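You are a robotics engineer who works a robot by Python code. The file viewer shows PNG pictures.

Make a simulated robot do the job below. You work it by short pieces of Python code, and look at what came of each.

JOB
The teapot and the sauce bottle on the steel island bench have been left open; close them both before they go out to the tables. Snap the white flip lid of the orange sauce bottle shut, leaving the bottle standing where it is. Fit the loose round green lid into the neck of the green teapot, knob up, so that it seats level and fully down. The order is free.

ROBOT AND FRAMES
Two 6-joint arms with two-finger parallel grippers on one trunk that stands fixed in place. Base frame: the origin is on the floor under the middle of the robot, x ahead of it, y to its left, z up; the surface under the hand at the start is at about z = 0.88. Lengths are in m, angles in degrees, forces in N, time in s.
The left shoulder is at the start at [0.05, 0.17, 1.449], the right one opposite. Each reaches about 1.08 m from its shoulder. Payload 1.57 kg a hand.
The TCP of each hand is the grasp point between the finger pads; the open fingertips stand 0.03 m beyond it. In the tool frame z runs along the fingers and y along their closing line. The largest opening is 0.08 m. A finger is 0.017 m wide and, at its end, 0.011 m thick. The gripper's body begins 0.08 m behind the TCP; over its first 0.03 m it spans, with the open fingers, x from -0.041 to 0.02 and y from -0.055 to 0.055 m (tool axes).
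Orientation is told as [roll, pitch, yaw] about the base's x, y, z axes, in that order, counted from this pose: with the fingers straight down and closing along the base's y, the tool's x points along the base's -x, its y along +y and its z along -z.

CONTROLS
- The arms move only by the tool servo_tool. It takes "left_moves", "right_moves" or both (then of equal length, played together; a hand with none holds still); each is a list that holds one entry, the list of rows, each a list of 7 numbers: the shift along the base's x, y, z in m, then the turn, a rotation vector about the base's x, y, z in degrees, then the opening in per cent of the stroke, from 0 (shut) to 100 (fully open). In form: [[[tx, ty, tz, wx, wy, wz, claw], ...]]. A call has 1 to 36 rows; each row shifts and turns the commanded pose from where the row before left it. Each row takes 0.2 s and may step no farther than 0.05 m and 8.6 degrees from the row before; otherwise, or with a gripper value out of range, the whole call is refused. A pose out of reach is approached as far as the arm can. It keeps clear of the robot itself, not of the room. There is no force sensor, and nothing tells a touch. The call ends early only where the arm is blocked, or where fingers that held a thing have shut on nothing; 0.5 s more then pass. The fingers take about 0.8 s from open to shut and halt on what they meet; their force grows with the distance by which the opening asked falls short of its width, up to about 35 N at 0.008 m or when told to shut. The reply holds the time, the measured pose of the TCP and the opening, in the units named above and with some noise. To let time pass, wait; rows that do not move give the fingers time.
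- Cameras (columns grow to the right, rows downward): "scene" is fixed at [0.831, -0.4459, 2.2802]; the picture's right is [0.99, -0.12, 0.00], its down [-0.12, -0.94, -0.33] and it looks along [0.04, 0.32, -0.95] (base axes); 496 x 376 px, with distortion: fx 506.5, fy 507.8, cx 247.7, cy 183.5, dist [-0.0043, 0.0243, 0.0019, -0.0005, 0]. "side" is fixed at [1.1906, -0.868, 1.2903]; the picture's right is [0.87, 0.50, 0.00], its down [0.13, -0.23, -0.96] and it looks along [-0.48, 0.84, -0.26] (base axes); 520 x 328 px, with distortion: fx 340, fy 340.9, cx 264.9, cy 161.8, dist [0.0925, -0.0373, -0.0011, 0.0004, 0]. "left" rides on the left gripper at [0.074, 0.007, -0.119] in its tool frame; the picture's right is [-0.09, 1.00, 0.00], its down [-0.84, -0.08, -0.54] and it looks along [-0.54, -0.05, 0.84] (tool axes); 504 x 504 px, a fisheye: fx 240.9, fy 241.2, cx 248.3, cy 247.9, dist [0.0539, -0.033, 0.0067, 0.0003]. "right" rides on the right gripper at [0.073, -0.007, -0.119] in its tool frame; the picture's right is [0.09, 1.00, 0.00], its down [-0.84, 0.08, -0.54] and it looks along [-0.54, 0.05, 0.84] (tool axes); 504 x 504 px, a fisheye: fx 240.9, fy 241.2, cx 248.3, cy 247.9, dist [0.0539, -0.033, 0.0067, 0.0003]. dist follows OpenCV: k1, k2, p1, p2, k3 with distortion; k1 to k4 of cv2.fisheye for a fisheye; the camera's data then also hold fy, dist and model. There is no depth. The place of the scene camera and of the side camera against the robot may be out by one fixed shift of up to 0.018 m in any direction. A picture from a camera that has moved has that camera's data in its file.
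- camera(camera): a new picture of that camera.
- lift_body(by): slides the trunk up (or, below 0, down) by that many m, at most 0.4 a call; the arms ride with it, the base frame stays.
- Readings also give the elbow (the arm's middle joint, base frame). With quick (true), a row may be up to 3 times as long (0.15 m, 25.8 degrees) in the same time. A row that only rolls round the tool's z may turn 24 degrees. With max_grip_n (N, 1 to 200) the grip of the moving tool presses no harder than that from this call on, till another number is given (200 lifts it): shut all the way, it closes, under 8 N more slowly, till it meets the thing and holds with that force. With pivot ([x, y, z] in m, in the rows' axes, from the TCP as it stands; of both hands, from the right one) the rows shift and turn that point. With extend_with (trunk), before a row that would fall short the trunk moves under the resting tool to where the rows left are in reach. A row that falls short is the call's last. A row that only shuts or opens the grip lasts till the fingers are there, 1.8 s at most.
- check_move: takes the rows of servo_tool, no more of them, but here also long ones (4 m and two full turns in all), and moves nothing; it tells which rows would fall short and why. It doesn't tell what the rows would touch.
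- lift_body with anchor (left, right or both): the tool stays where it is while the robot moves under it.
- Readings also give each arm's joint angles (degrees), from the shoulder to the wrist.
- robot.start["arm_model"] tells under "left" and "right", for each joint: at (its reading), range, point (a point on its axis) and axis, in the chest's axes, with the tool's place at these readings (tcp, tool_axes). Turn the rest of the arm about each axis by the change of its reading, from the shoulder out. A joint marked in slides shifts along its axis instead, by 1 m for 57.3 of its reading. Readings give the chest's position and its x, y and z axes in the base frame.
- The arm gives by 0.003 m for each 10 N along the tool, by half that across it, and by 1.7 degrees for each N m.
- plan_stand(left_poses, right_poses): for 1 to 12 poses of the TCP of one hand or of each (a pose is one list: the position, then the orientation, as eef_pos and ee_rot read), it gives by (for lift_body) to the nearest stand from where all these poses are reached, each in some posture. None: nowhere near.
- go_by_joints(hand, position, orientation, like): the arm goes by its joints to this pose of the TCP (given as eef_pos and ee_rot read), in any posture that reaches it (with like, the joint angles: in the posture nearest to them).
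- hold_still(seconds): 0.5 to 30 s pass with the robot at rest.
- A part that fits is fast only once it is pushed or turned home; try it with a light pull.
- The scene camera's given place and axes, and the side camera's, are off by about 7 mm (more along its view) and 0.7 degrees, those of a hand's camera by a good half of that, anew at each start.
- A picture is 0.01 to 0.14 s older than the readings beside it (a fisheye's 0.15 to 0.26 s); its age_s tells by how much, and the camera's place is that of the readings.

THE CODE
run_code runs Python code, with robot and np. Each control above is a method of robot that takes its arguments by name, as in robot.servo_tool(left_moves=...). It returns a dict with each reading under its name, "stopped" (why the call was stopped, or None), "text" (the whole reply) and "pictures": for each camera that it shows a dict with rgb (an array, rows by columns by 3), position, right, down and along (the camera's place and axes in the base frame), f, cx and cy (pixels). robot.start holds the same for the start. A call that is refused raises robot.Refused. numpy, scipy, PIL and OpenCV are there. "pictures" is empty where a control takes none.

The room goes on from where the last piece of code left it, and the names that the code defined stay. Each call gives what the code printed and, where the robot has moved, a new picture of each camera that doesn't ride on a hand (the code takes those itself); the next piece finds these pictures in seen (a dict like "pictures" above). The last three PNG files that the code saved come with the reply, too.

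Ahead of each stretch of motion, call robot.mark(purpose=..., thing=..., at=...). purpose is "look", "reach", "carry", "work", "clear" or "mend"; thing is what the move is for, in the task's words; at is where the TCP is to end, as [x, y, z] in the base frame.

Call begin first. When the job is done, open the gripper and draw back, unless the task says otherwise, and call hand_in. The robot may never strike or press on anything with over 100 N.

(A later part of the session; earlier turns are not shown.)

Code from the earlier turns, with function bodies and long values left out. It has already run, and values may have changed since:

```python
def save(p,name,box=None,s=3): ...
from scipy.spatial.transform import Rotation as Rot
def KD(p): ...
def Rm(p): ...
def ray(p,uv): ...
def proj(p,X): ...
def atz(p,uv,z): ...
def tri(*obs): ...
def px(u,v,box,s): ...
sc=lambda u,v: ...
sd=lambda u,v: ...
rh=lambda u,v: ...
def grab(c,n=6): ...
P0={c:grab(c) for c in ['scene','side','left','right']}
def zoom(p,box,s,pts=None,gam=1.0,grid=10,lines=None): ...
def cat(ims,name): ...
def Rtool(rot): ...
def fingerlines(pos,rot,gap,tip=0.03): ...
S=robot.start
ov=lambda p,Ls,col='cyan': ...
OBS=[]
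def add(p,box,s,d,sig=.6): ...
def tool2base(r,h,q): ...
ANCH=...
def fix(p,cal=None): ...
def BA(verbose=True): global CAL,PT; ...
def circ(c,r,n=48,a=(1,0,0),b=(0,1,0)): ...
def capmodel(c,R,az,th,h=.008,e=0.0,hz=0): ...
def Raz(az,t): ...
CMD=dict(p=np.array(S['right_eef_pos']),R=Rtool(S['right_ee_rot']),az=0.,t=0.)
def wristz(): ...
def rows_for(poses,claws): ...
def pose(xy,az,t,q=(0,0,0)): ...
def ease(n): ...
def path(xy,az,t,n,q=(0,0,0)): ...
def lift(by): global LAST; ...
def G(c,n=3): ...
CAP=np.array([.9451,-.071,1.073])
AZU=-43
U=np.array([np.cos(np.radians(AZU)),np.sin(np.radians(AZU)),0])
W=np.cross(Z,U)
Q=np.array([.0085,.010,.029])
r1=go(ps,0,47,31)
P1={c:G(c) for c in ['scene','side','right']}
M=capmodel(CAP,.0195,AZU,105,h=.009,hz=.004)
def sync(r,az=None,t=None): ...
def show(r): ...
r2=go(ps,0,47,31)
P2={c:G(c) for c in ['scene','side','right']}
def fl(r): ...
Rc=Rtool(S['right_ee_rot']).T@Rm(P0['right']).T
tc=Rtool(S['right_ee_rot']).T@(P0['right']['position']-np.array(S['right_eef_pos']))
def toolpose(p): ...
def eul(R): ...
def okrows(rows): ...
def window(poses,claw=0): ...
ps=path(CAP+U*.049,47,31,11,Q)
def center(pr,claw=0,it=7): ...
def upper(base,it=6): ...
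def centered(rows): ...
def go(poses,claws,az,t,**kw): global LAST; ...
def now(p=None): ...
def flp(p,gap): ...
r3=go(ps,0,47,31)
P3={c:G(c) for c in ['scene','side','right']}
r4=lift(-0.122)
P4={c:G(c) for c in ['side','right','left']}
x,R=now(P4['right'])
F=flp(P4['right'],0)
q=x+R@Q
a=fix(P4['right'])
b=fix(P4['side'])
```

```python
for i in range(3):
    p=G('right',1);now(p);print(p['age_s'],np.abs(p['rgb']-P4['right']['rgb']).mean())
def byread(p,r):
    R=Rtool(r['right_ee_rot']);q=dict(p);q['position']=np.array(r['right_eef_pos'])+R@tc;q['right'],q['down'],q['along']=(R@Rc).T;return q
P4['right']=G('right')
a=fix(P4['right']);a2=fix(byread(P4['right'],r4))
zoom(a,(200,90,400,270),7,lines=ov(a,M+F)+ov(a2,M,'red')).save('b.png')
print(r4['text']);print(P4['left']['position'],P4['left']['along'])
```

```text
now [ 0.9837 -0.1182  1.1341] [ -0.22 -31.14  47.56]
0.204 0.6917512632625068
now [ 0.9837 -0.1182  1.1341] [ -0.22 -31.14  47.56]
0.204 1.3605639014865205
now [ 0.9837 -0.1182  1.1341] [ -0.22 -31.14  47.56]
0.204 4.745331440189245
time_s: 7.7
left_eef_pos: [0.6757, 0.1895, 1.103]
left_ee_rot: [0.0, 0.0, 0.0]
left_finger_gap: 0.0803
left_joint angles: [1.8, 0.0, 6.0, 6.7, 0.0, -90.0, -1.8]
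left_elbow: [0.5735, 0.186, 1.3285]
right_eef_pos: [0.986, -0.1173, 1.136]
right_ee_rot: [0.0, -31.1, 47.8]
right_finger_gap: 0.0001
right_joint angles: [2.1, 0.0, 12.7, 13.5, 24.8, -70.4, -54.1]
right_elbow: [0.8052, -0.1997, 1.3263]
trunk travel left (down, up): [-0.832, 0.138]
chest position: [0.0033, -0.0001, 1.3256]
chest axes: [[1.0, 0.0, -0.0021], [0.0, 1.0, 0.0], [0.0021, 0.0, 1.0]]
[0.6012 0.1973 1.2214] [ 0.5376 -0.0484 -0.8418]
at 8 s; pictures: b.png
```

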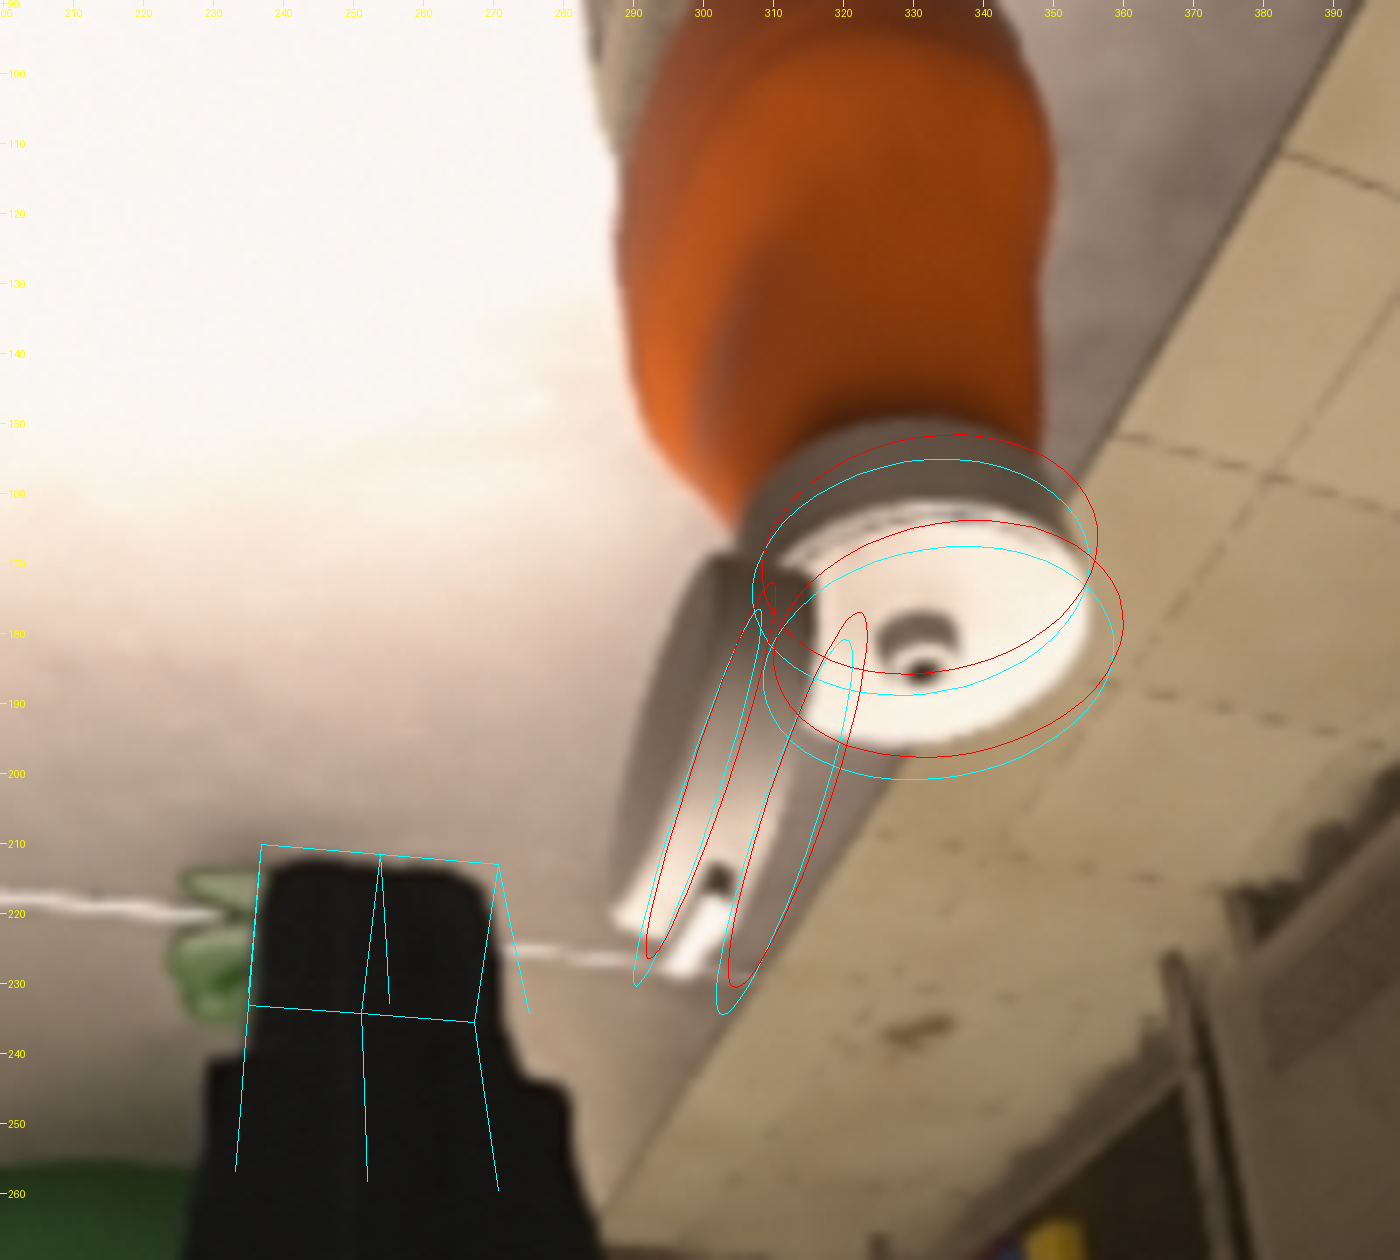

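```python
tc=np.array([.073,-.007,-.119])
pairs=[(P0['right'],S),(P1['right'],r1),(P2['right'],r2),(P3['right'],r3),(P4['right'],r4)]
tcs=[Rtool(r['right_ee_rot']).T@(p['position']-np.array(r['right_eef_pos'])) for p,r in pairs];print(np.round(tcs,4))
tc=np.mean(tcs,0);Rc=Rot.from_matrix([Rtool(r['right_ee_rot']).T@Rm(p).T for p,r in pairs]).mean().as_matrix()
for p,r in pairs:
    p['raw']=dict(position=p['position'],right=p['right'],down=p['down'],along=p['along']);p.update(byread(p,r))
OBS=[o for o in OBS if not(o[0] is P1['right'] and o[2]=='noz')]
add(P1['right'],(200,90),7,dict(noz=(777,1014)))
add(P2['right'],(200,60),7,dict(noz=(754,1186),knob=(884,1034),drain=(1249,585)))
add(P2['right'],(0,0),2.5,dict(spout=(312,307),s1=(290,391),s2=(362,513),s3=(158,439),neck=(415,450)),.8)
add(P3['right'],(200,60),7,dict(noz=(799,320),drain=(1136,304),seam=(745,937)),.8)
add(P3['right'],(0,0),2.5,dict(s2=(230,190)),.8)
add(P4['right'],(200,90),7,dict(noz=(922,672)),.8)
add(P4['left'],(0,0),2,dict(drain=(701,305),lid=(406,627),knob=(403,648)),.8)
for p,r,box,l in [(P3['side'],r3,(300,30),[(462,413),(503,388)]),(P4['side'],r4,(300,80),[(430,462),(470,436)])]:
    for uv,xx in zip(l,(.0085,-.0085)): ANCH.append((p,px(*uv,box,7),r,'right',[xx,-.009,.03],.7))
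BA()
```

```text
[[ 0.0706 -0.0092 -0.1176]
 [ 0.0717 -0.0073 -0.1184]
 [ 0.0711 -0.0056 -0.1183]
 [ 0.074  -0.0075 -0.1178]
 [ 0.0736 -0.0071 -0.1172]]
scene [-7.7 -0.9  2.3] [0.58 0.27 0.14]
side [-4.9 13.2  0.3] [ 0.12  0.22 -0.17]
left [ 0.3 -0.7 -2.7] [0.25 0.16 0.01]
right [-2.2 -1.6 -0.2] [ 0.05 -0.15 -0.2 ]
shift [-0.0049  0.0001 -0.0058] dtip -0.0024 rms 1.0956139413900265
drain [0.8438 0.7069 0.0017]
knob [0.9823 0.0625 0.9166]
lid [0.9828 0.0636 0.8855]
mug [ 0.733  -0.2601  0.9744]
neck [ 1.062  -0.2769  0.9942]
noz [ 0.9476 -0.0684  1.0781]
s1 [ 1.1472 -0.4015  0.8923]
s2 [ 1.2524 -0.2946  0.8937]
s3 [ 1.2779 -0.5318  0.8934]
seam [1.1222 0.2929 0.8806]
spout [ 0.9899 -0.3781  0.9936]
tare [ 0.5074 -0.5142  0.9008]
zero [ 0.5535 -0.4697  0.8991]
res right mug [-0.   2.4]
res left knob [ 0.8 -1.4]
res left lid [ 2.  -0.5]
res right neck [0.7 1.3]
res right noz [-0.2 -3.8]
res right spout [ 0.2 -4.1]
res right s1 [-1.1 -2.7]
res right s2 [-1.3 -2.7]
res right s3 [-1.  -2.2]
res right neck [-0.8 -1.4]
res right noz [1.7 6.3]
res left lid [-0.2  4.6]
res left knob [-1.7  5.4]
res right ('right', [0.0085, 0.04, 0.03]) [-1.5 -0.9]
res right ('right', [-0.0085, 0.04, 0.03]) [-1.8 -0.2]
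res left ('left', [-0.0085, -0.04, 0.03]) [ 1.2 -1. ]
at 8 s; pictures: none, as the robot has not moved
```

```python
def look(cams=('side','right'),hold=.5):
    r=robot.hold_still(seconds=hold);show(r)
    Pn={c:G(c) for c in cams}
    if 'right' in Pn: Pn['right']['rawpos']=Pn['right']['position'];Pn['right'].update(byread(Pn['right'],r))
    return r,Pn
OBS=[o for o in OBS if not any(o[0] is p for p in (P2['right'],P4['right'],P4['left']))]
ANCH=[o for o in ANCH if o[0] is not P4['side']]
r4,P4=look(('side','right','left'))
F=fl(r4);a=fix(P4['right']);b=fix(P4['side']);l=fix(P4['left'])
zoom(l,(150,120,400,360),5,grid=20,pts=proj(l,np.array(list(PT.values())))).save('a.png')
zoom(a,(200,90,400,270),7,lines=ov(a,M+F),pts=proj(a,np.array(list(PT.values())))).save('b.png')
zoom(b,(320,110,390,180),14,lines=ov(b,M+F)).save('c.png')
```

```text
stopped None t 8.2 [0.9847, -0.1172, 1.136] [0.0, -31.1, 47.6] gap 0.0001 [2.1, 0.0, 12.7, 13.5, 24.7, -70.4, -54.1] chest [0.0023, -0.0003, 1.3261] cmd [ 0.983  -0.1168  1.1358]
at 8 s; pictures: scene, side, a.png, b.png, c.png
```

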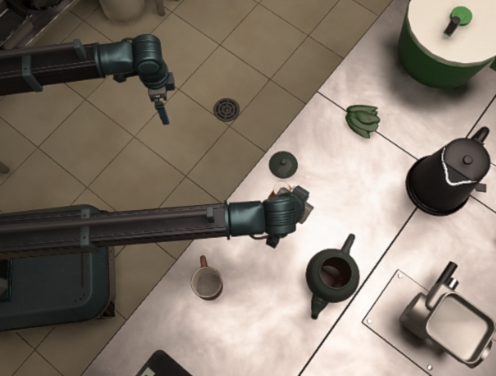

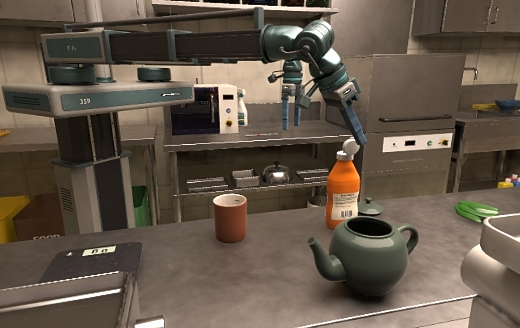

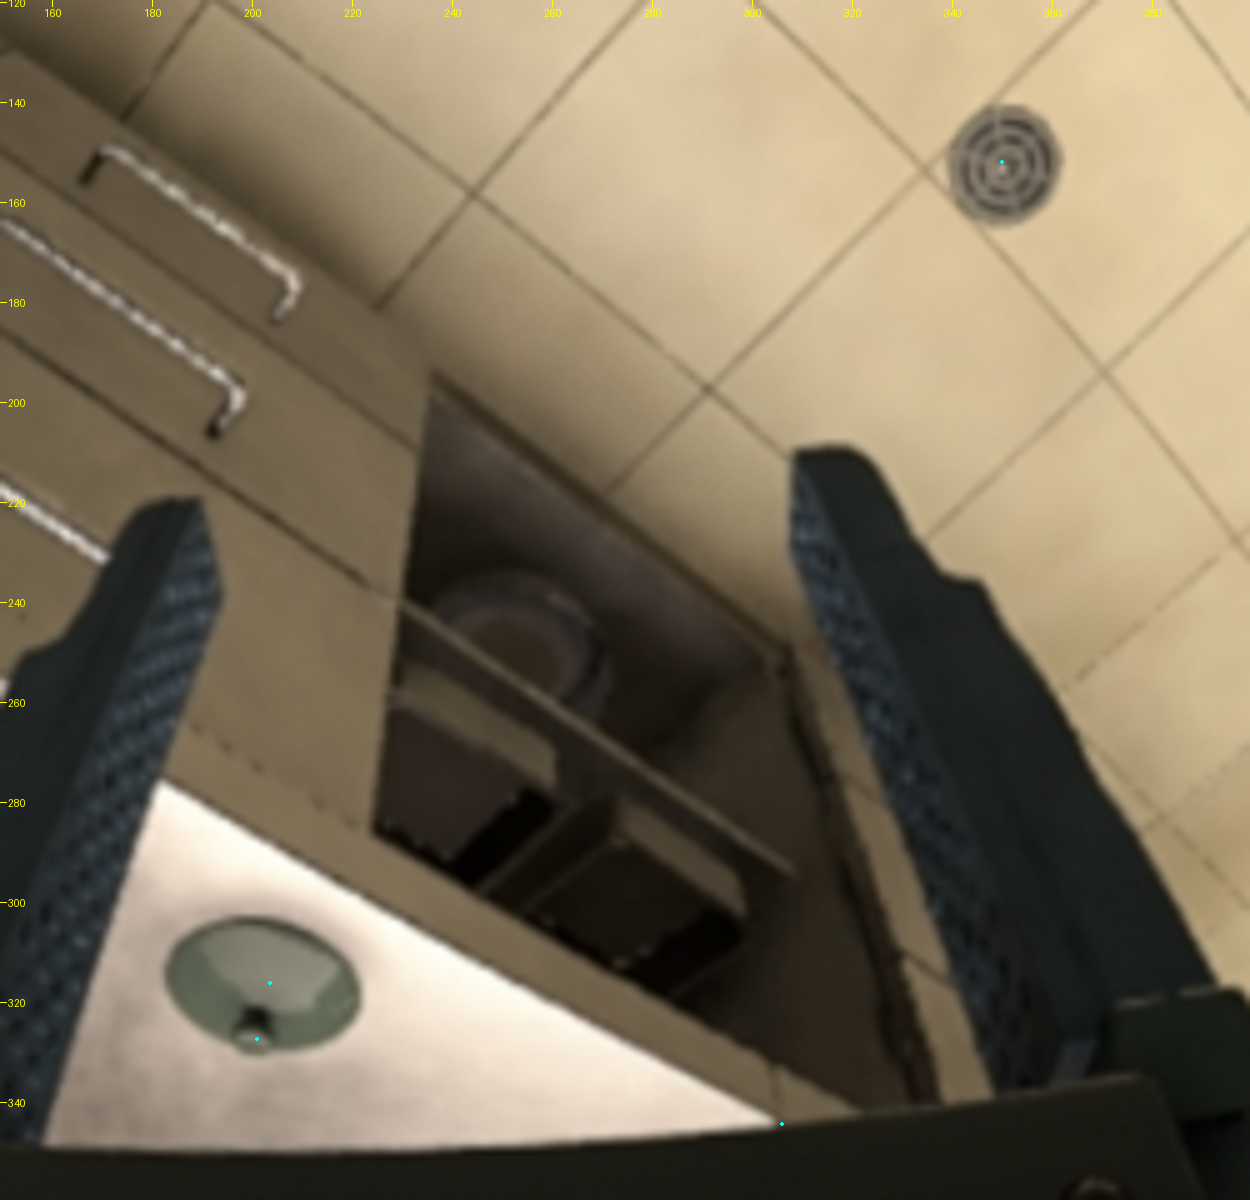

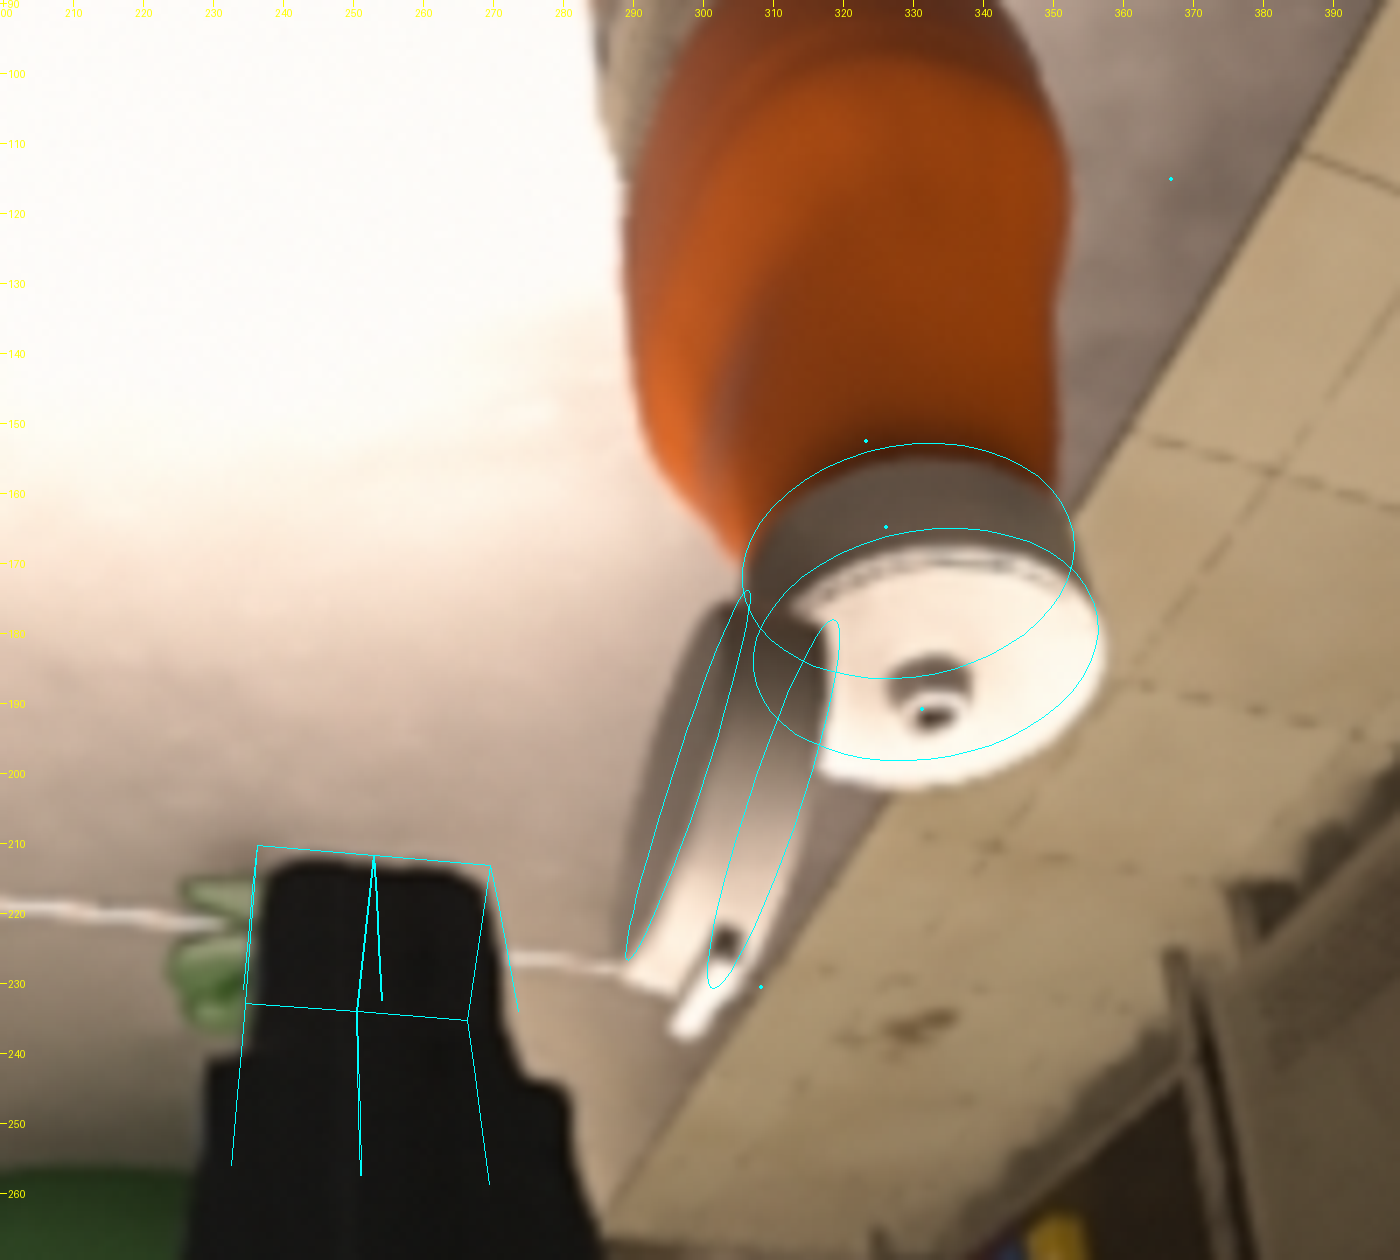

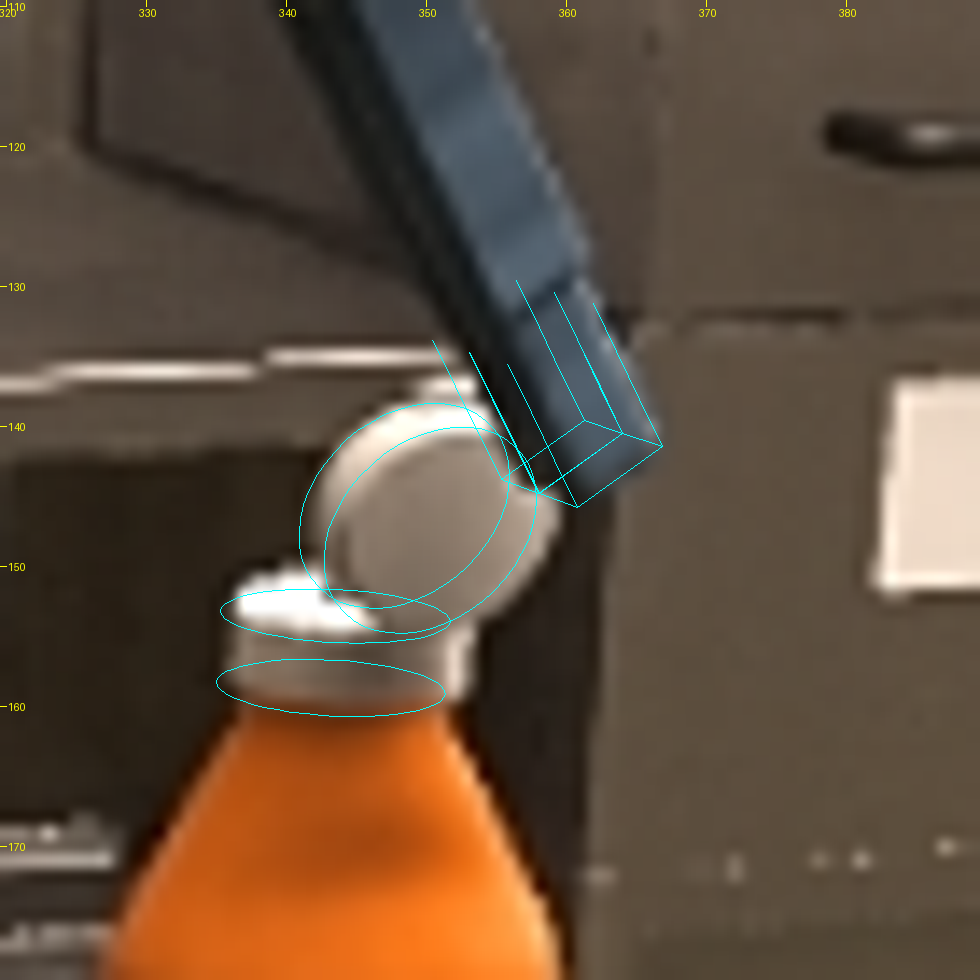

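```python
add(P4['right'],(200,90),7,dict(noz=(935,716)),.6)
add(P4['left'],(150,120),5,dict(drain=(1004,165),lid=(263,984),knob=(253,1040),seam=(778,1123)),.8)
for uv,xx in zip([(573,505),(655,455)],(.0085,-.0085)): ANCH.append((P4['side'],px(*uv,(320,110),14),r4,'right',[xx,-.009,.03],.6))
BA()
CAP=PT['noz']-[0,0,.0048]
M=capmodel(CAP,.0195,AZU,105,h=.009,hz=.004)
a=fix(P4['right']);b=fix(P4['side'])
zoom(a,(220,130,380,260),8,lines=ov(a,M+F)).save('b.png')
zoom(b,(320,110,390,180),10,lines=ov(b,M+F)).save('c.png')
Q=np.array([.0085,.009,.0275])
q=tool2base(r4,'right',Q);print('Q',q,(q-CAP)@U,(q-CAP)@W,q[2]-CAP[2])
```

```text
scene [-9.   0.1  3.9] [0.54 0.23 0.12]
side [-6.1 12.   2.2] [ 0.05  0.17 -0.18]
left [ 0.5  0.2 -3.7] [0.22 0.22 0.02]
right [-2.7 -1.2 -0.3] [ 0.16 -0.23 -0.15]
shift [-0.0062  0.0002 -0.0067] dtip -0.0041 rms 0.586742267678237
drain [0.8445 0.7074 0.0021]
knob [0.9813 0.061  0.9197]
lid [0.9818 0.0617 0.8891]
mug [ 0.7329 -0.2604  0.9763]
neck [ 1.0605 -0.2776  0.9966]
noz [ 0.9465 -0.0693  1.0812]
s1 [ 1.145  -0.4015  0.8963]
s2 [ 1.2509 -0.2946  0.8968]
s3 [ 1.2753 -0.5311  0.8971]
seam [1.121  0.2916 0.8826]
spout [ 0.9887 -0.3778  0.9958]
tare [ 0.5093 -0.5139  0.9044]
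zero [ 0.555  -0.4696  0.9026]
res right mug [0.2 2. ]
res right noz [0.4 1.8]
Q [ 0.98272439 -0.10601644  1.10806212] 0.05157991541632446 -0.002129881243525913 0.03166860453946296
at 8 s; pictures: b.png, c.png
```

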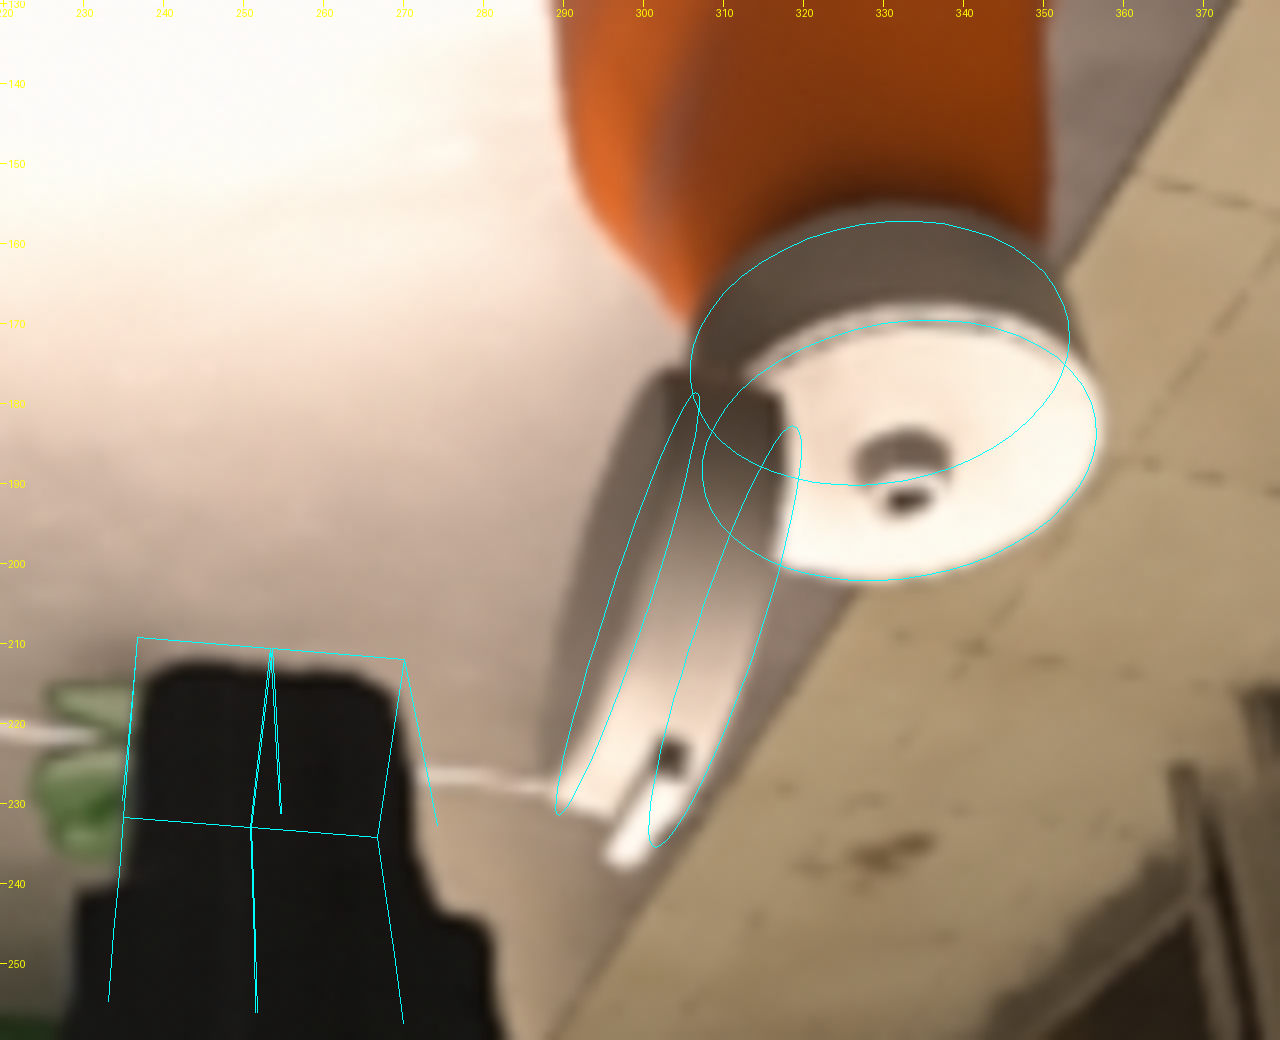

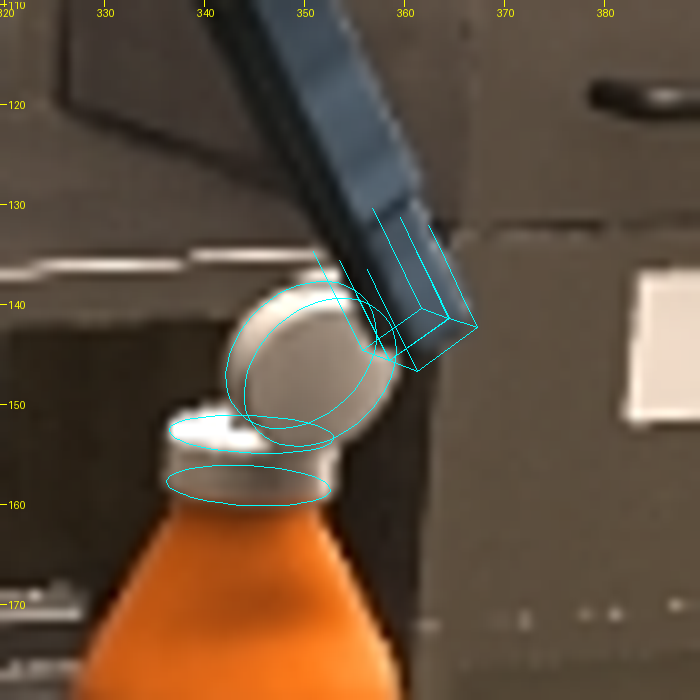

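```python
from scipy.optimize import brentq
sync(r4)
def qpose(u,h,w=-.002,az=47.3):
    X=CAP+U*u+W*w
    t=brentq(lambda t:(lambda pr:(pr[0]+pr[1]@Q)[2])(pose(X,az,t,Q))-(CAP[2]+h),3,60)
    return pose(X,az,t,Q),t
def arc(phi,rad=.028): return .0195+rad*np.cos(np.radians(phi)),.0038+rad*np.sin(np.radians(phi))
uh=[(u,.0317) for u in(.049,.044,.039,.034,.029,.024,.0195)]+[arc(98),arc(103)]
pp=[qpose(*x) for x in uh];print([round(t,1) for _,t in pp])
robot.mark(purpose='work',thing='white flip lid of the orange sauce bottle',at=[float(v) for v in qpose(-.008,.009)[0][0].round(3)])
go([p for p,_ in pp],0,47.3,pp[-1][1])
r5,P5=look()
def bottlepics(r,Pn,th):
    M=capmodel(CAP,.0195,AZU,th,h=.009,hz=.004);F=fl(r)
    a=fix(Pn['right']);b=fix(Pn['side'])
    cat([zoom(a,(195,130,345,270),5.5),zoom(a,(195,130,345,270),5.5,lines=ov(a,M))],'b.png')
    cat([zoom(b,(310,110,380,235),9),zoom(b,(310,110,380,235),9,lines=ov(b,M+F))],'c.png')
    q=tool2base(r,'right',Q);print('Q u,w,h',np.round([(q-CAP)@U,(q-CAP)@W,q[2]-CAP[2]],4))
bottlepics(r5,P5,66)
```

```text
[31.1, 31.1, 31.1, 31.1, 31.1, 31.1, 31.1, 31.0, 30.8]
z offsets [-0.0, -0.1, 0.3, 0.2, 0.9, 0.9, 0.5, 0.1, 0.8]
stopped None t 10.4 [0.9581, -0.0895, 1.1369] [0.1, -31.1, 47.1] gap 0.0001 [0.3, 0.0, 11.8, 12.7, 24.0, -69.5, -51.8] chest [0.0022, -0.0002, 1.3261] cmd [ 0.9568 -0.0908  1.1354]
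stopped None t 10.9 [0.9581, -0.0895, 1.1369] [0.1, -31.1, 47.1] gap 0.0001 [0.3, 0.0, 11.8, 12.7, 24.0, -69.5, -51.8] chest [0.0022, -0.0002, 1.3261] cmd [ 0.9568 -0.0908  1.1354]
Q u,w,h [0.0132 0.0001 0.0326]
at 11 s; pictures: scene, side, b.png, c.png
```

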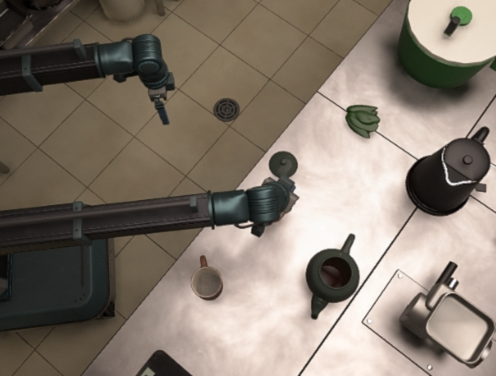

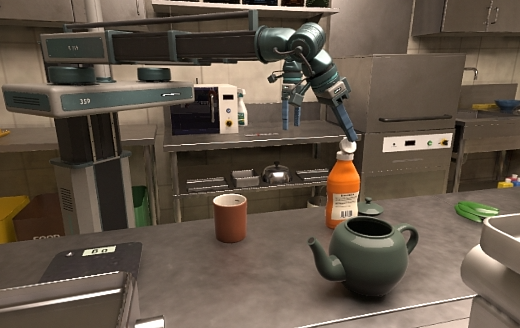

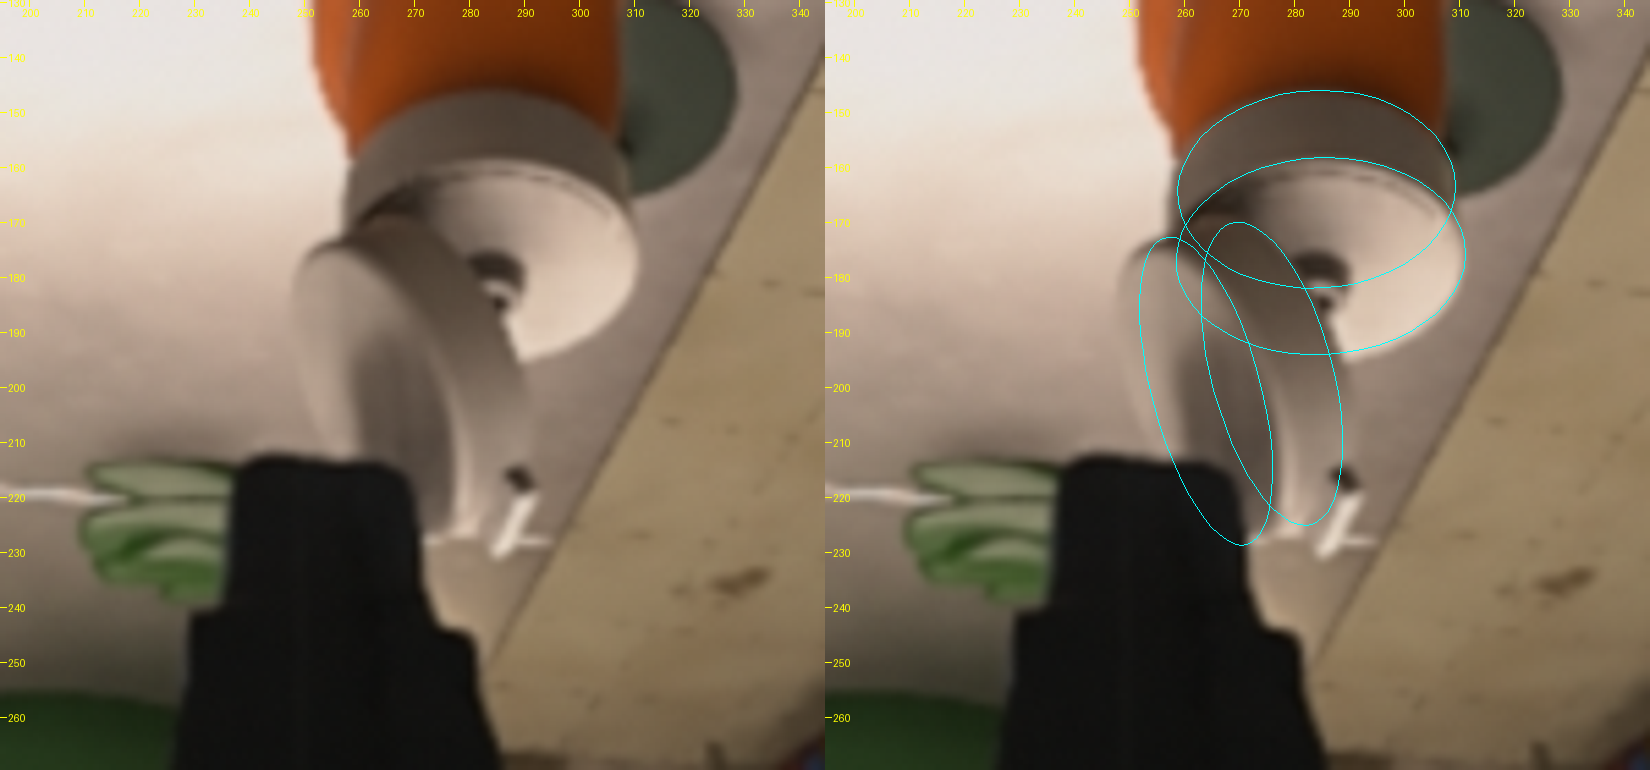

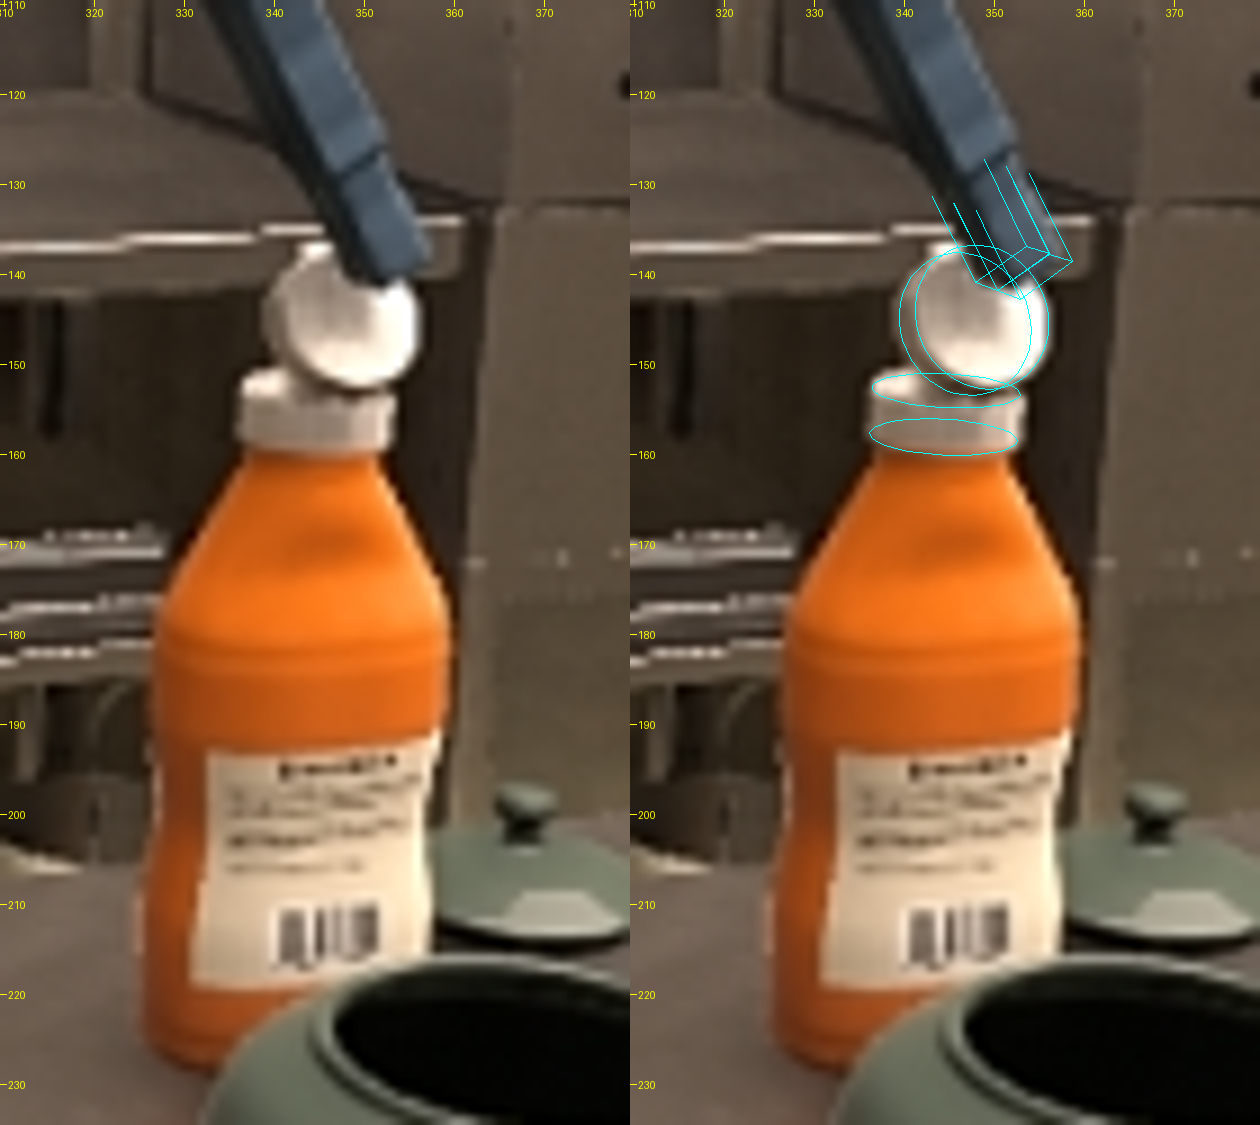

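```python
sync(r5)
def arc(phi,rad): return .021+rad*np.cos(np.radians(phi)),.003+rad*np.sin(np.radians(phi))
uh=[arc(104.8+(164-104.8)*s,.0306+(.0285-.0306)*s) for s in [.08,.2,.33,.46,.59,.72,.84,.94,1]]
pp=[qpose(*x,w=-.0012) for x in uh];print(np.round(uh,4),[round(t,1) for _,t in pp])
go([p for p,_ in pp],0,47.3,pp[-1][1])
r6,P6=look()
bottlepics(r6,P6,6)
a=fix(P6['right']);zoom(a,(200,160,310,260),10,gam=.8).save('a.png')
```

```text
[[ 0.0108  0.0317]
 [ 0.0075  0.03  ]
 [ 0.0041  0.0277]
 [ 0.0012  0.025 ]
 [-0.0014  0.022 ]
 [-0.0035  0.0187]
 [-0.005   0.0154]
 [-0.006   0.0126]
 [-0.0064  0.0109]] [30.7, 29.8, 28.7, 27.3, 25.6, 23.6, 21.4, 19.4, 18.0]
z offsets [-0.7, -0.4, 0.3, -0.1, 0.6, 1.9, 2.6, 4.7, 4.3]
stopped None t 13.1 [0.946, -0.0751, 1.1181] [-0.1, -20.1, 47.2] gap 0.0001 [-2.7, 0.0, 12.3, 13.1, 14.3, -75.6, -46.3] chest [0.0022, -0.0002, 1.3261] cmd [ 0.9473 -0.0722  1.116 ]
stopped None t 13.6 [0.9461, -0.075, 1.1181] [-0.1, -20.2, 47.2] gap 0.0001 [-2.7, 0.0, 12.3, 13.1, 14.3, -75.6, -46.3] chest [0.0022, -0.0002, 1.3261] cmd [ 0.9473 -0.0722  1.116 ]
Q u,w,h [-0.0053 -0.0029  0.0129]
at 14 s; pictures: scene, side, b.png, c.png, a.png
```

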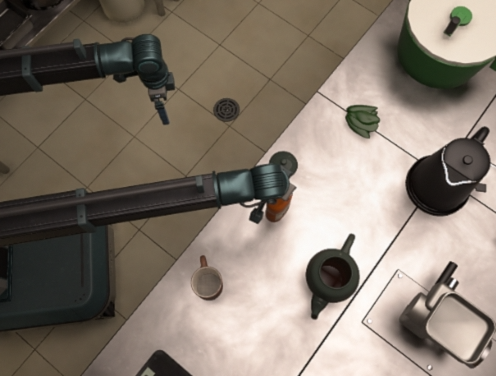

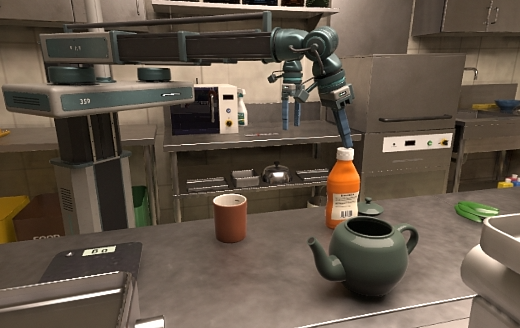

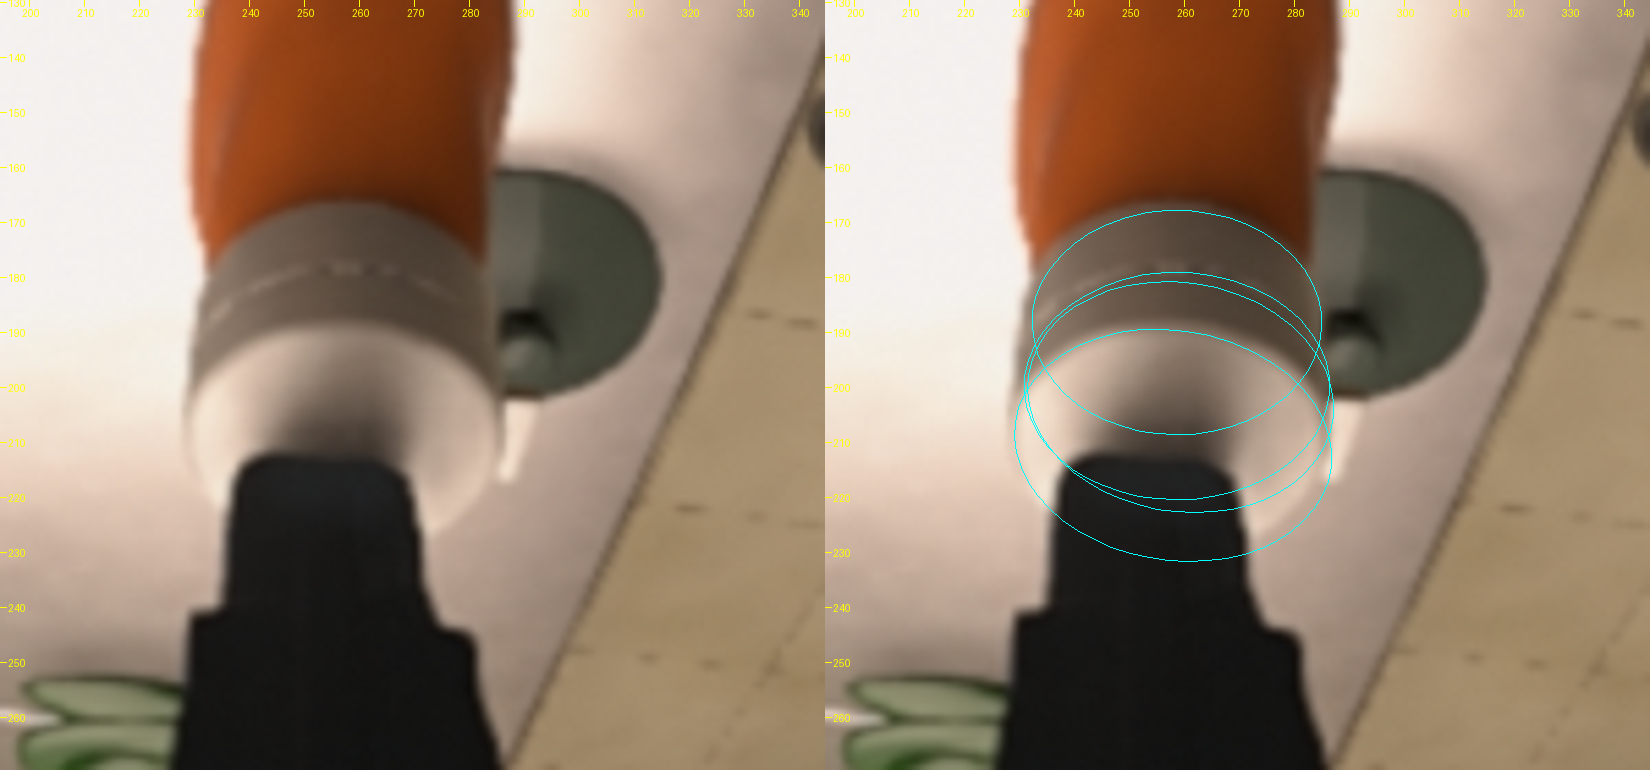

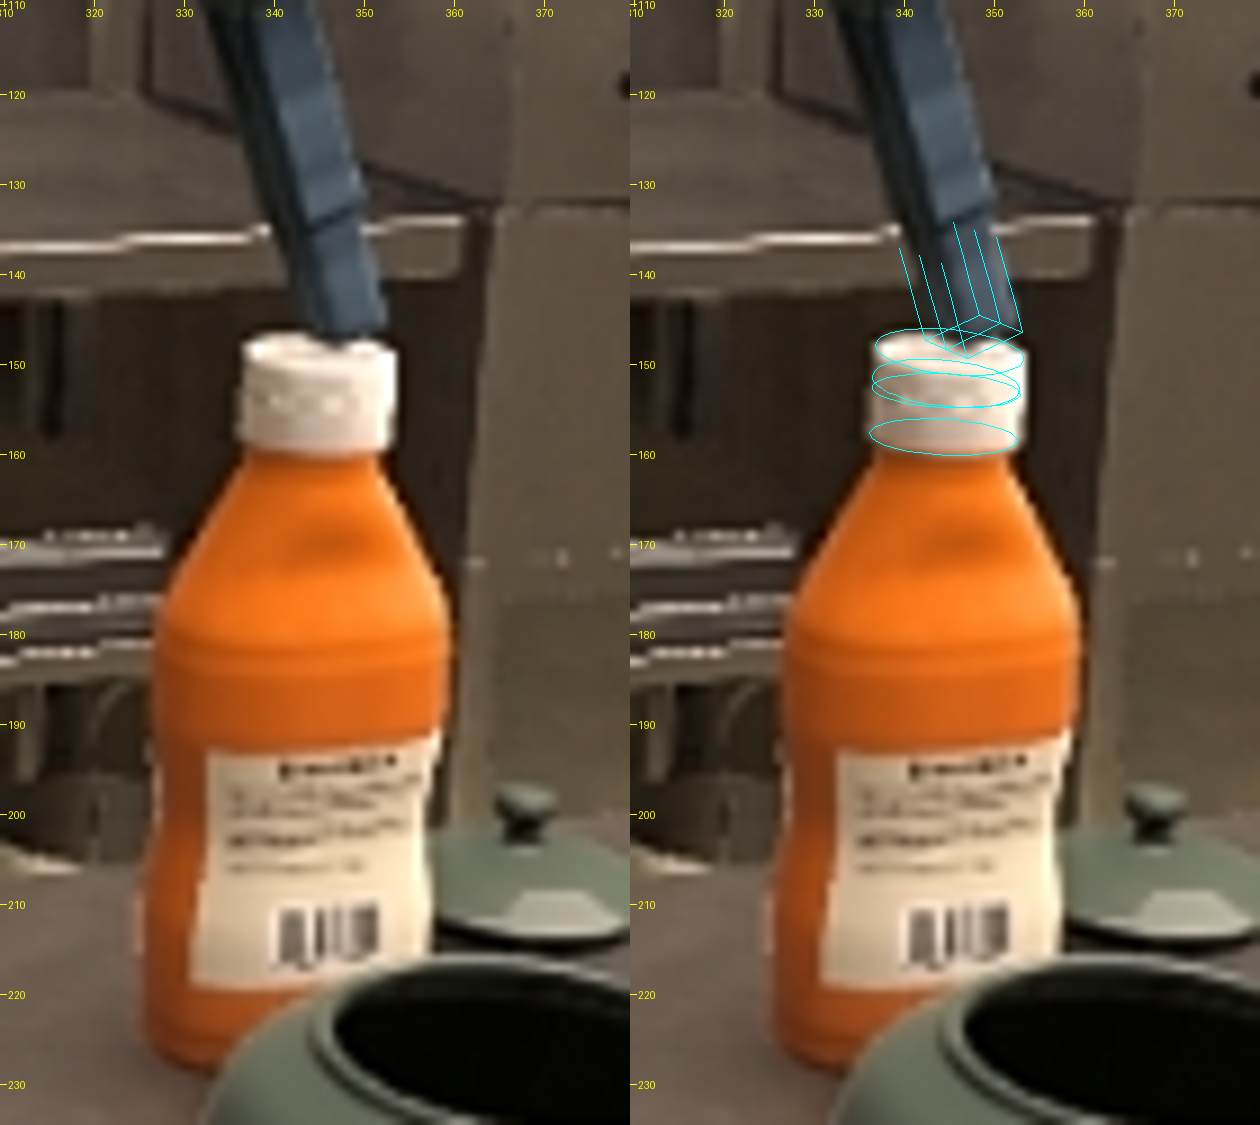

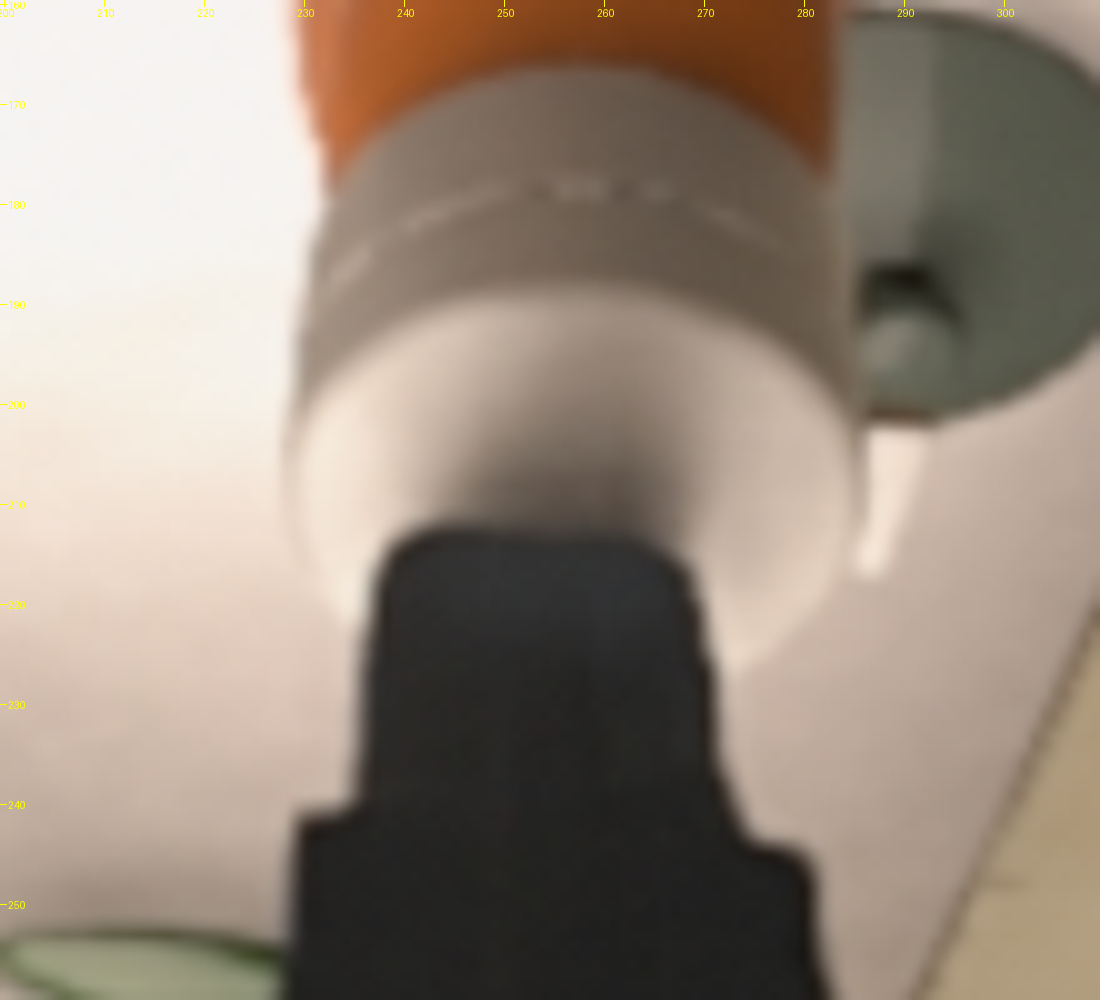

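```python
sync(r6)
robot.mark(purpose='work',thing='white flip lid of the orange sauce bottle',at=[0.946,-0.075,1.111])
lift(-0.008)
r7,P7=look()
bottlepics(r7,P7,0)
a=fix(P7['right']);zoom(a,(200,160,310,260),10,gam=.8).save('a.png')
print(r7['left_eef_pos'],r6['left_eef_pos'])
```

```text
stopped None t 14.4 [0.9462, -0.0743, 1.1155] [-0.5, -21.1, 47.4] gap 0.0001 [-2.6, 0.0, 12.3, 13.1, 14.7, -75.0, -46.5] chest [-0.0031, 0.002, 1.3197] cmd [ 0.9461 -0.075   1.1101]
stopped None t 14.9 [0.946, -0.0742, 1.1154] [-0.5, -21.1, 47.4] gap 0.0001 [-2.6, 0.0, 12.3, 13.1, 14.8, -74.8, -46.5] chest [-0.0035, 0.0021, 1.3193] cmd [ 0.9461 -0.075   1.1101]
Q u,w,h [-0.0058 -0.002   0.0102]
[0.671, 0.1905, 1.0996] [0.6751, 0.1895, 1.1052]
at 15 s; pictures: scene, side, b.png, c.png, a.png
```

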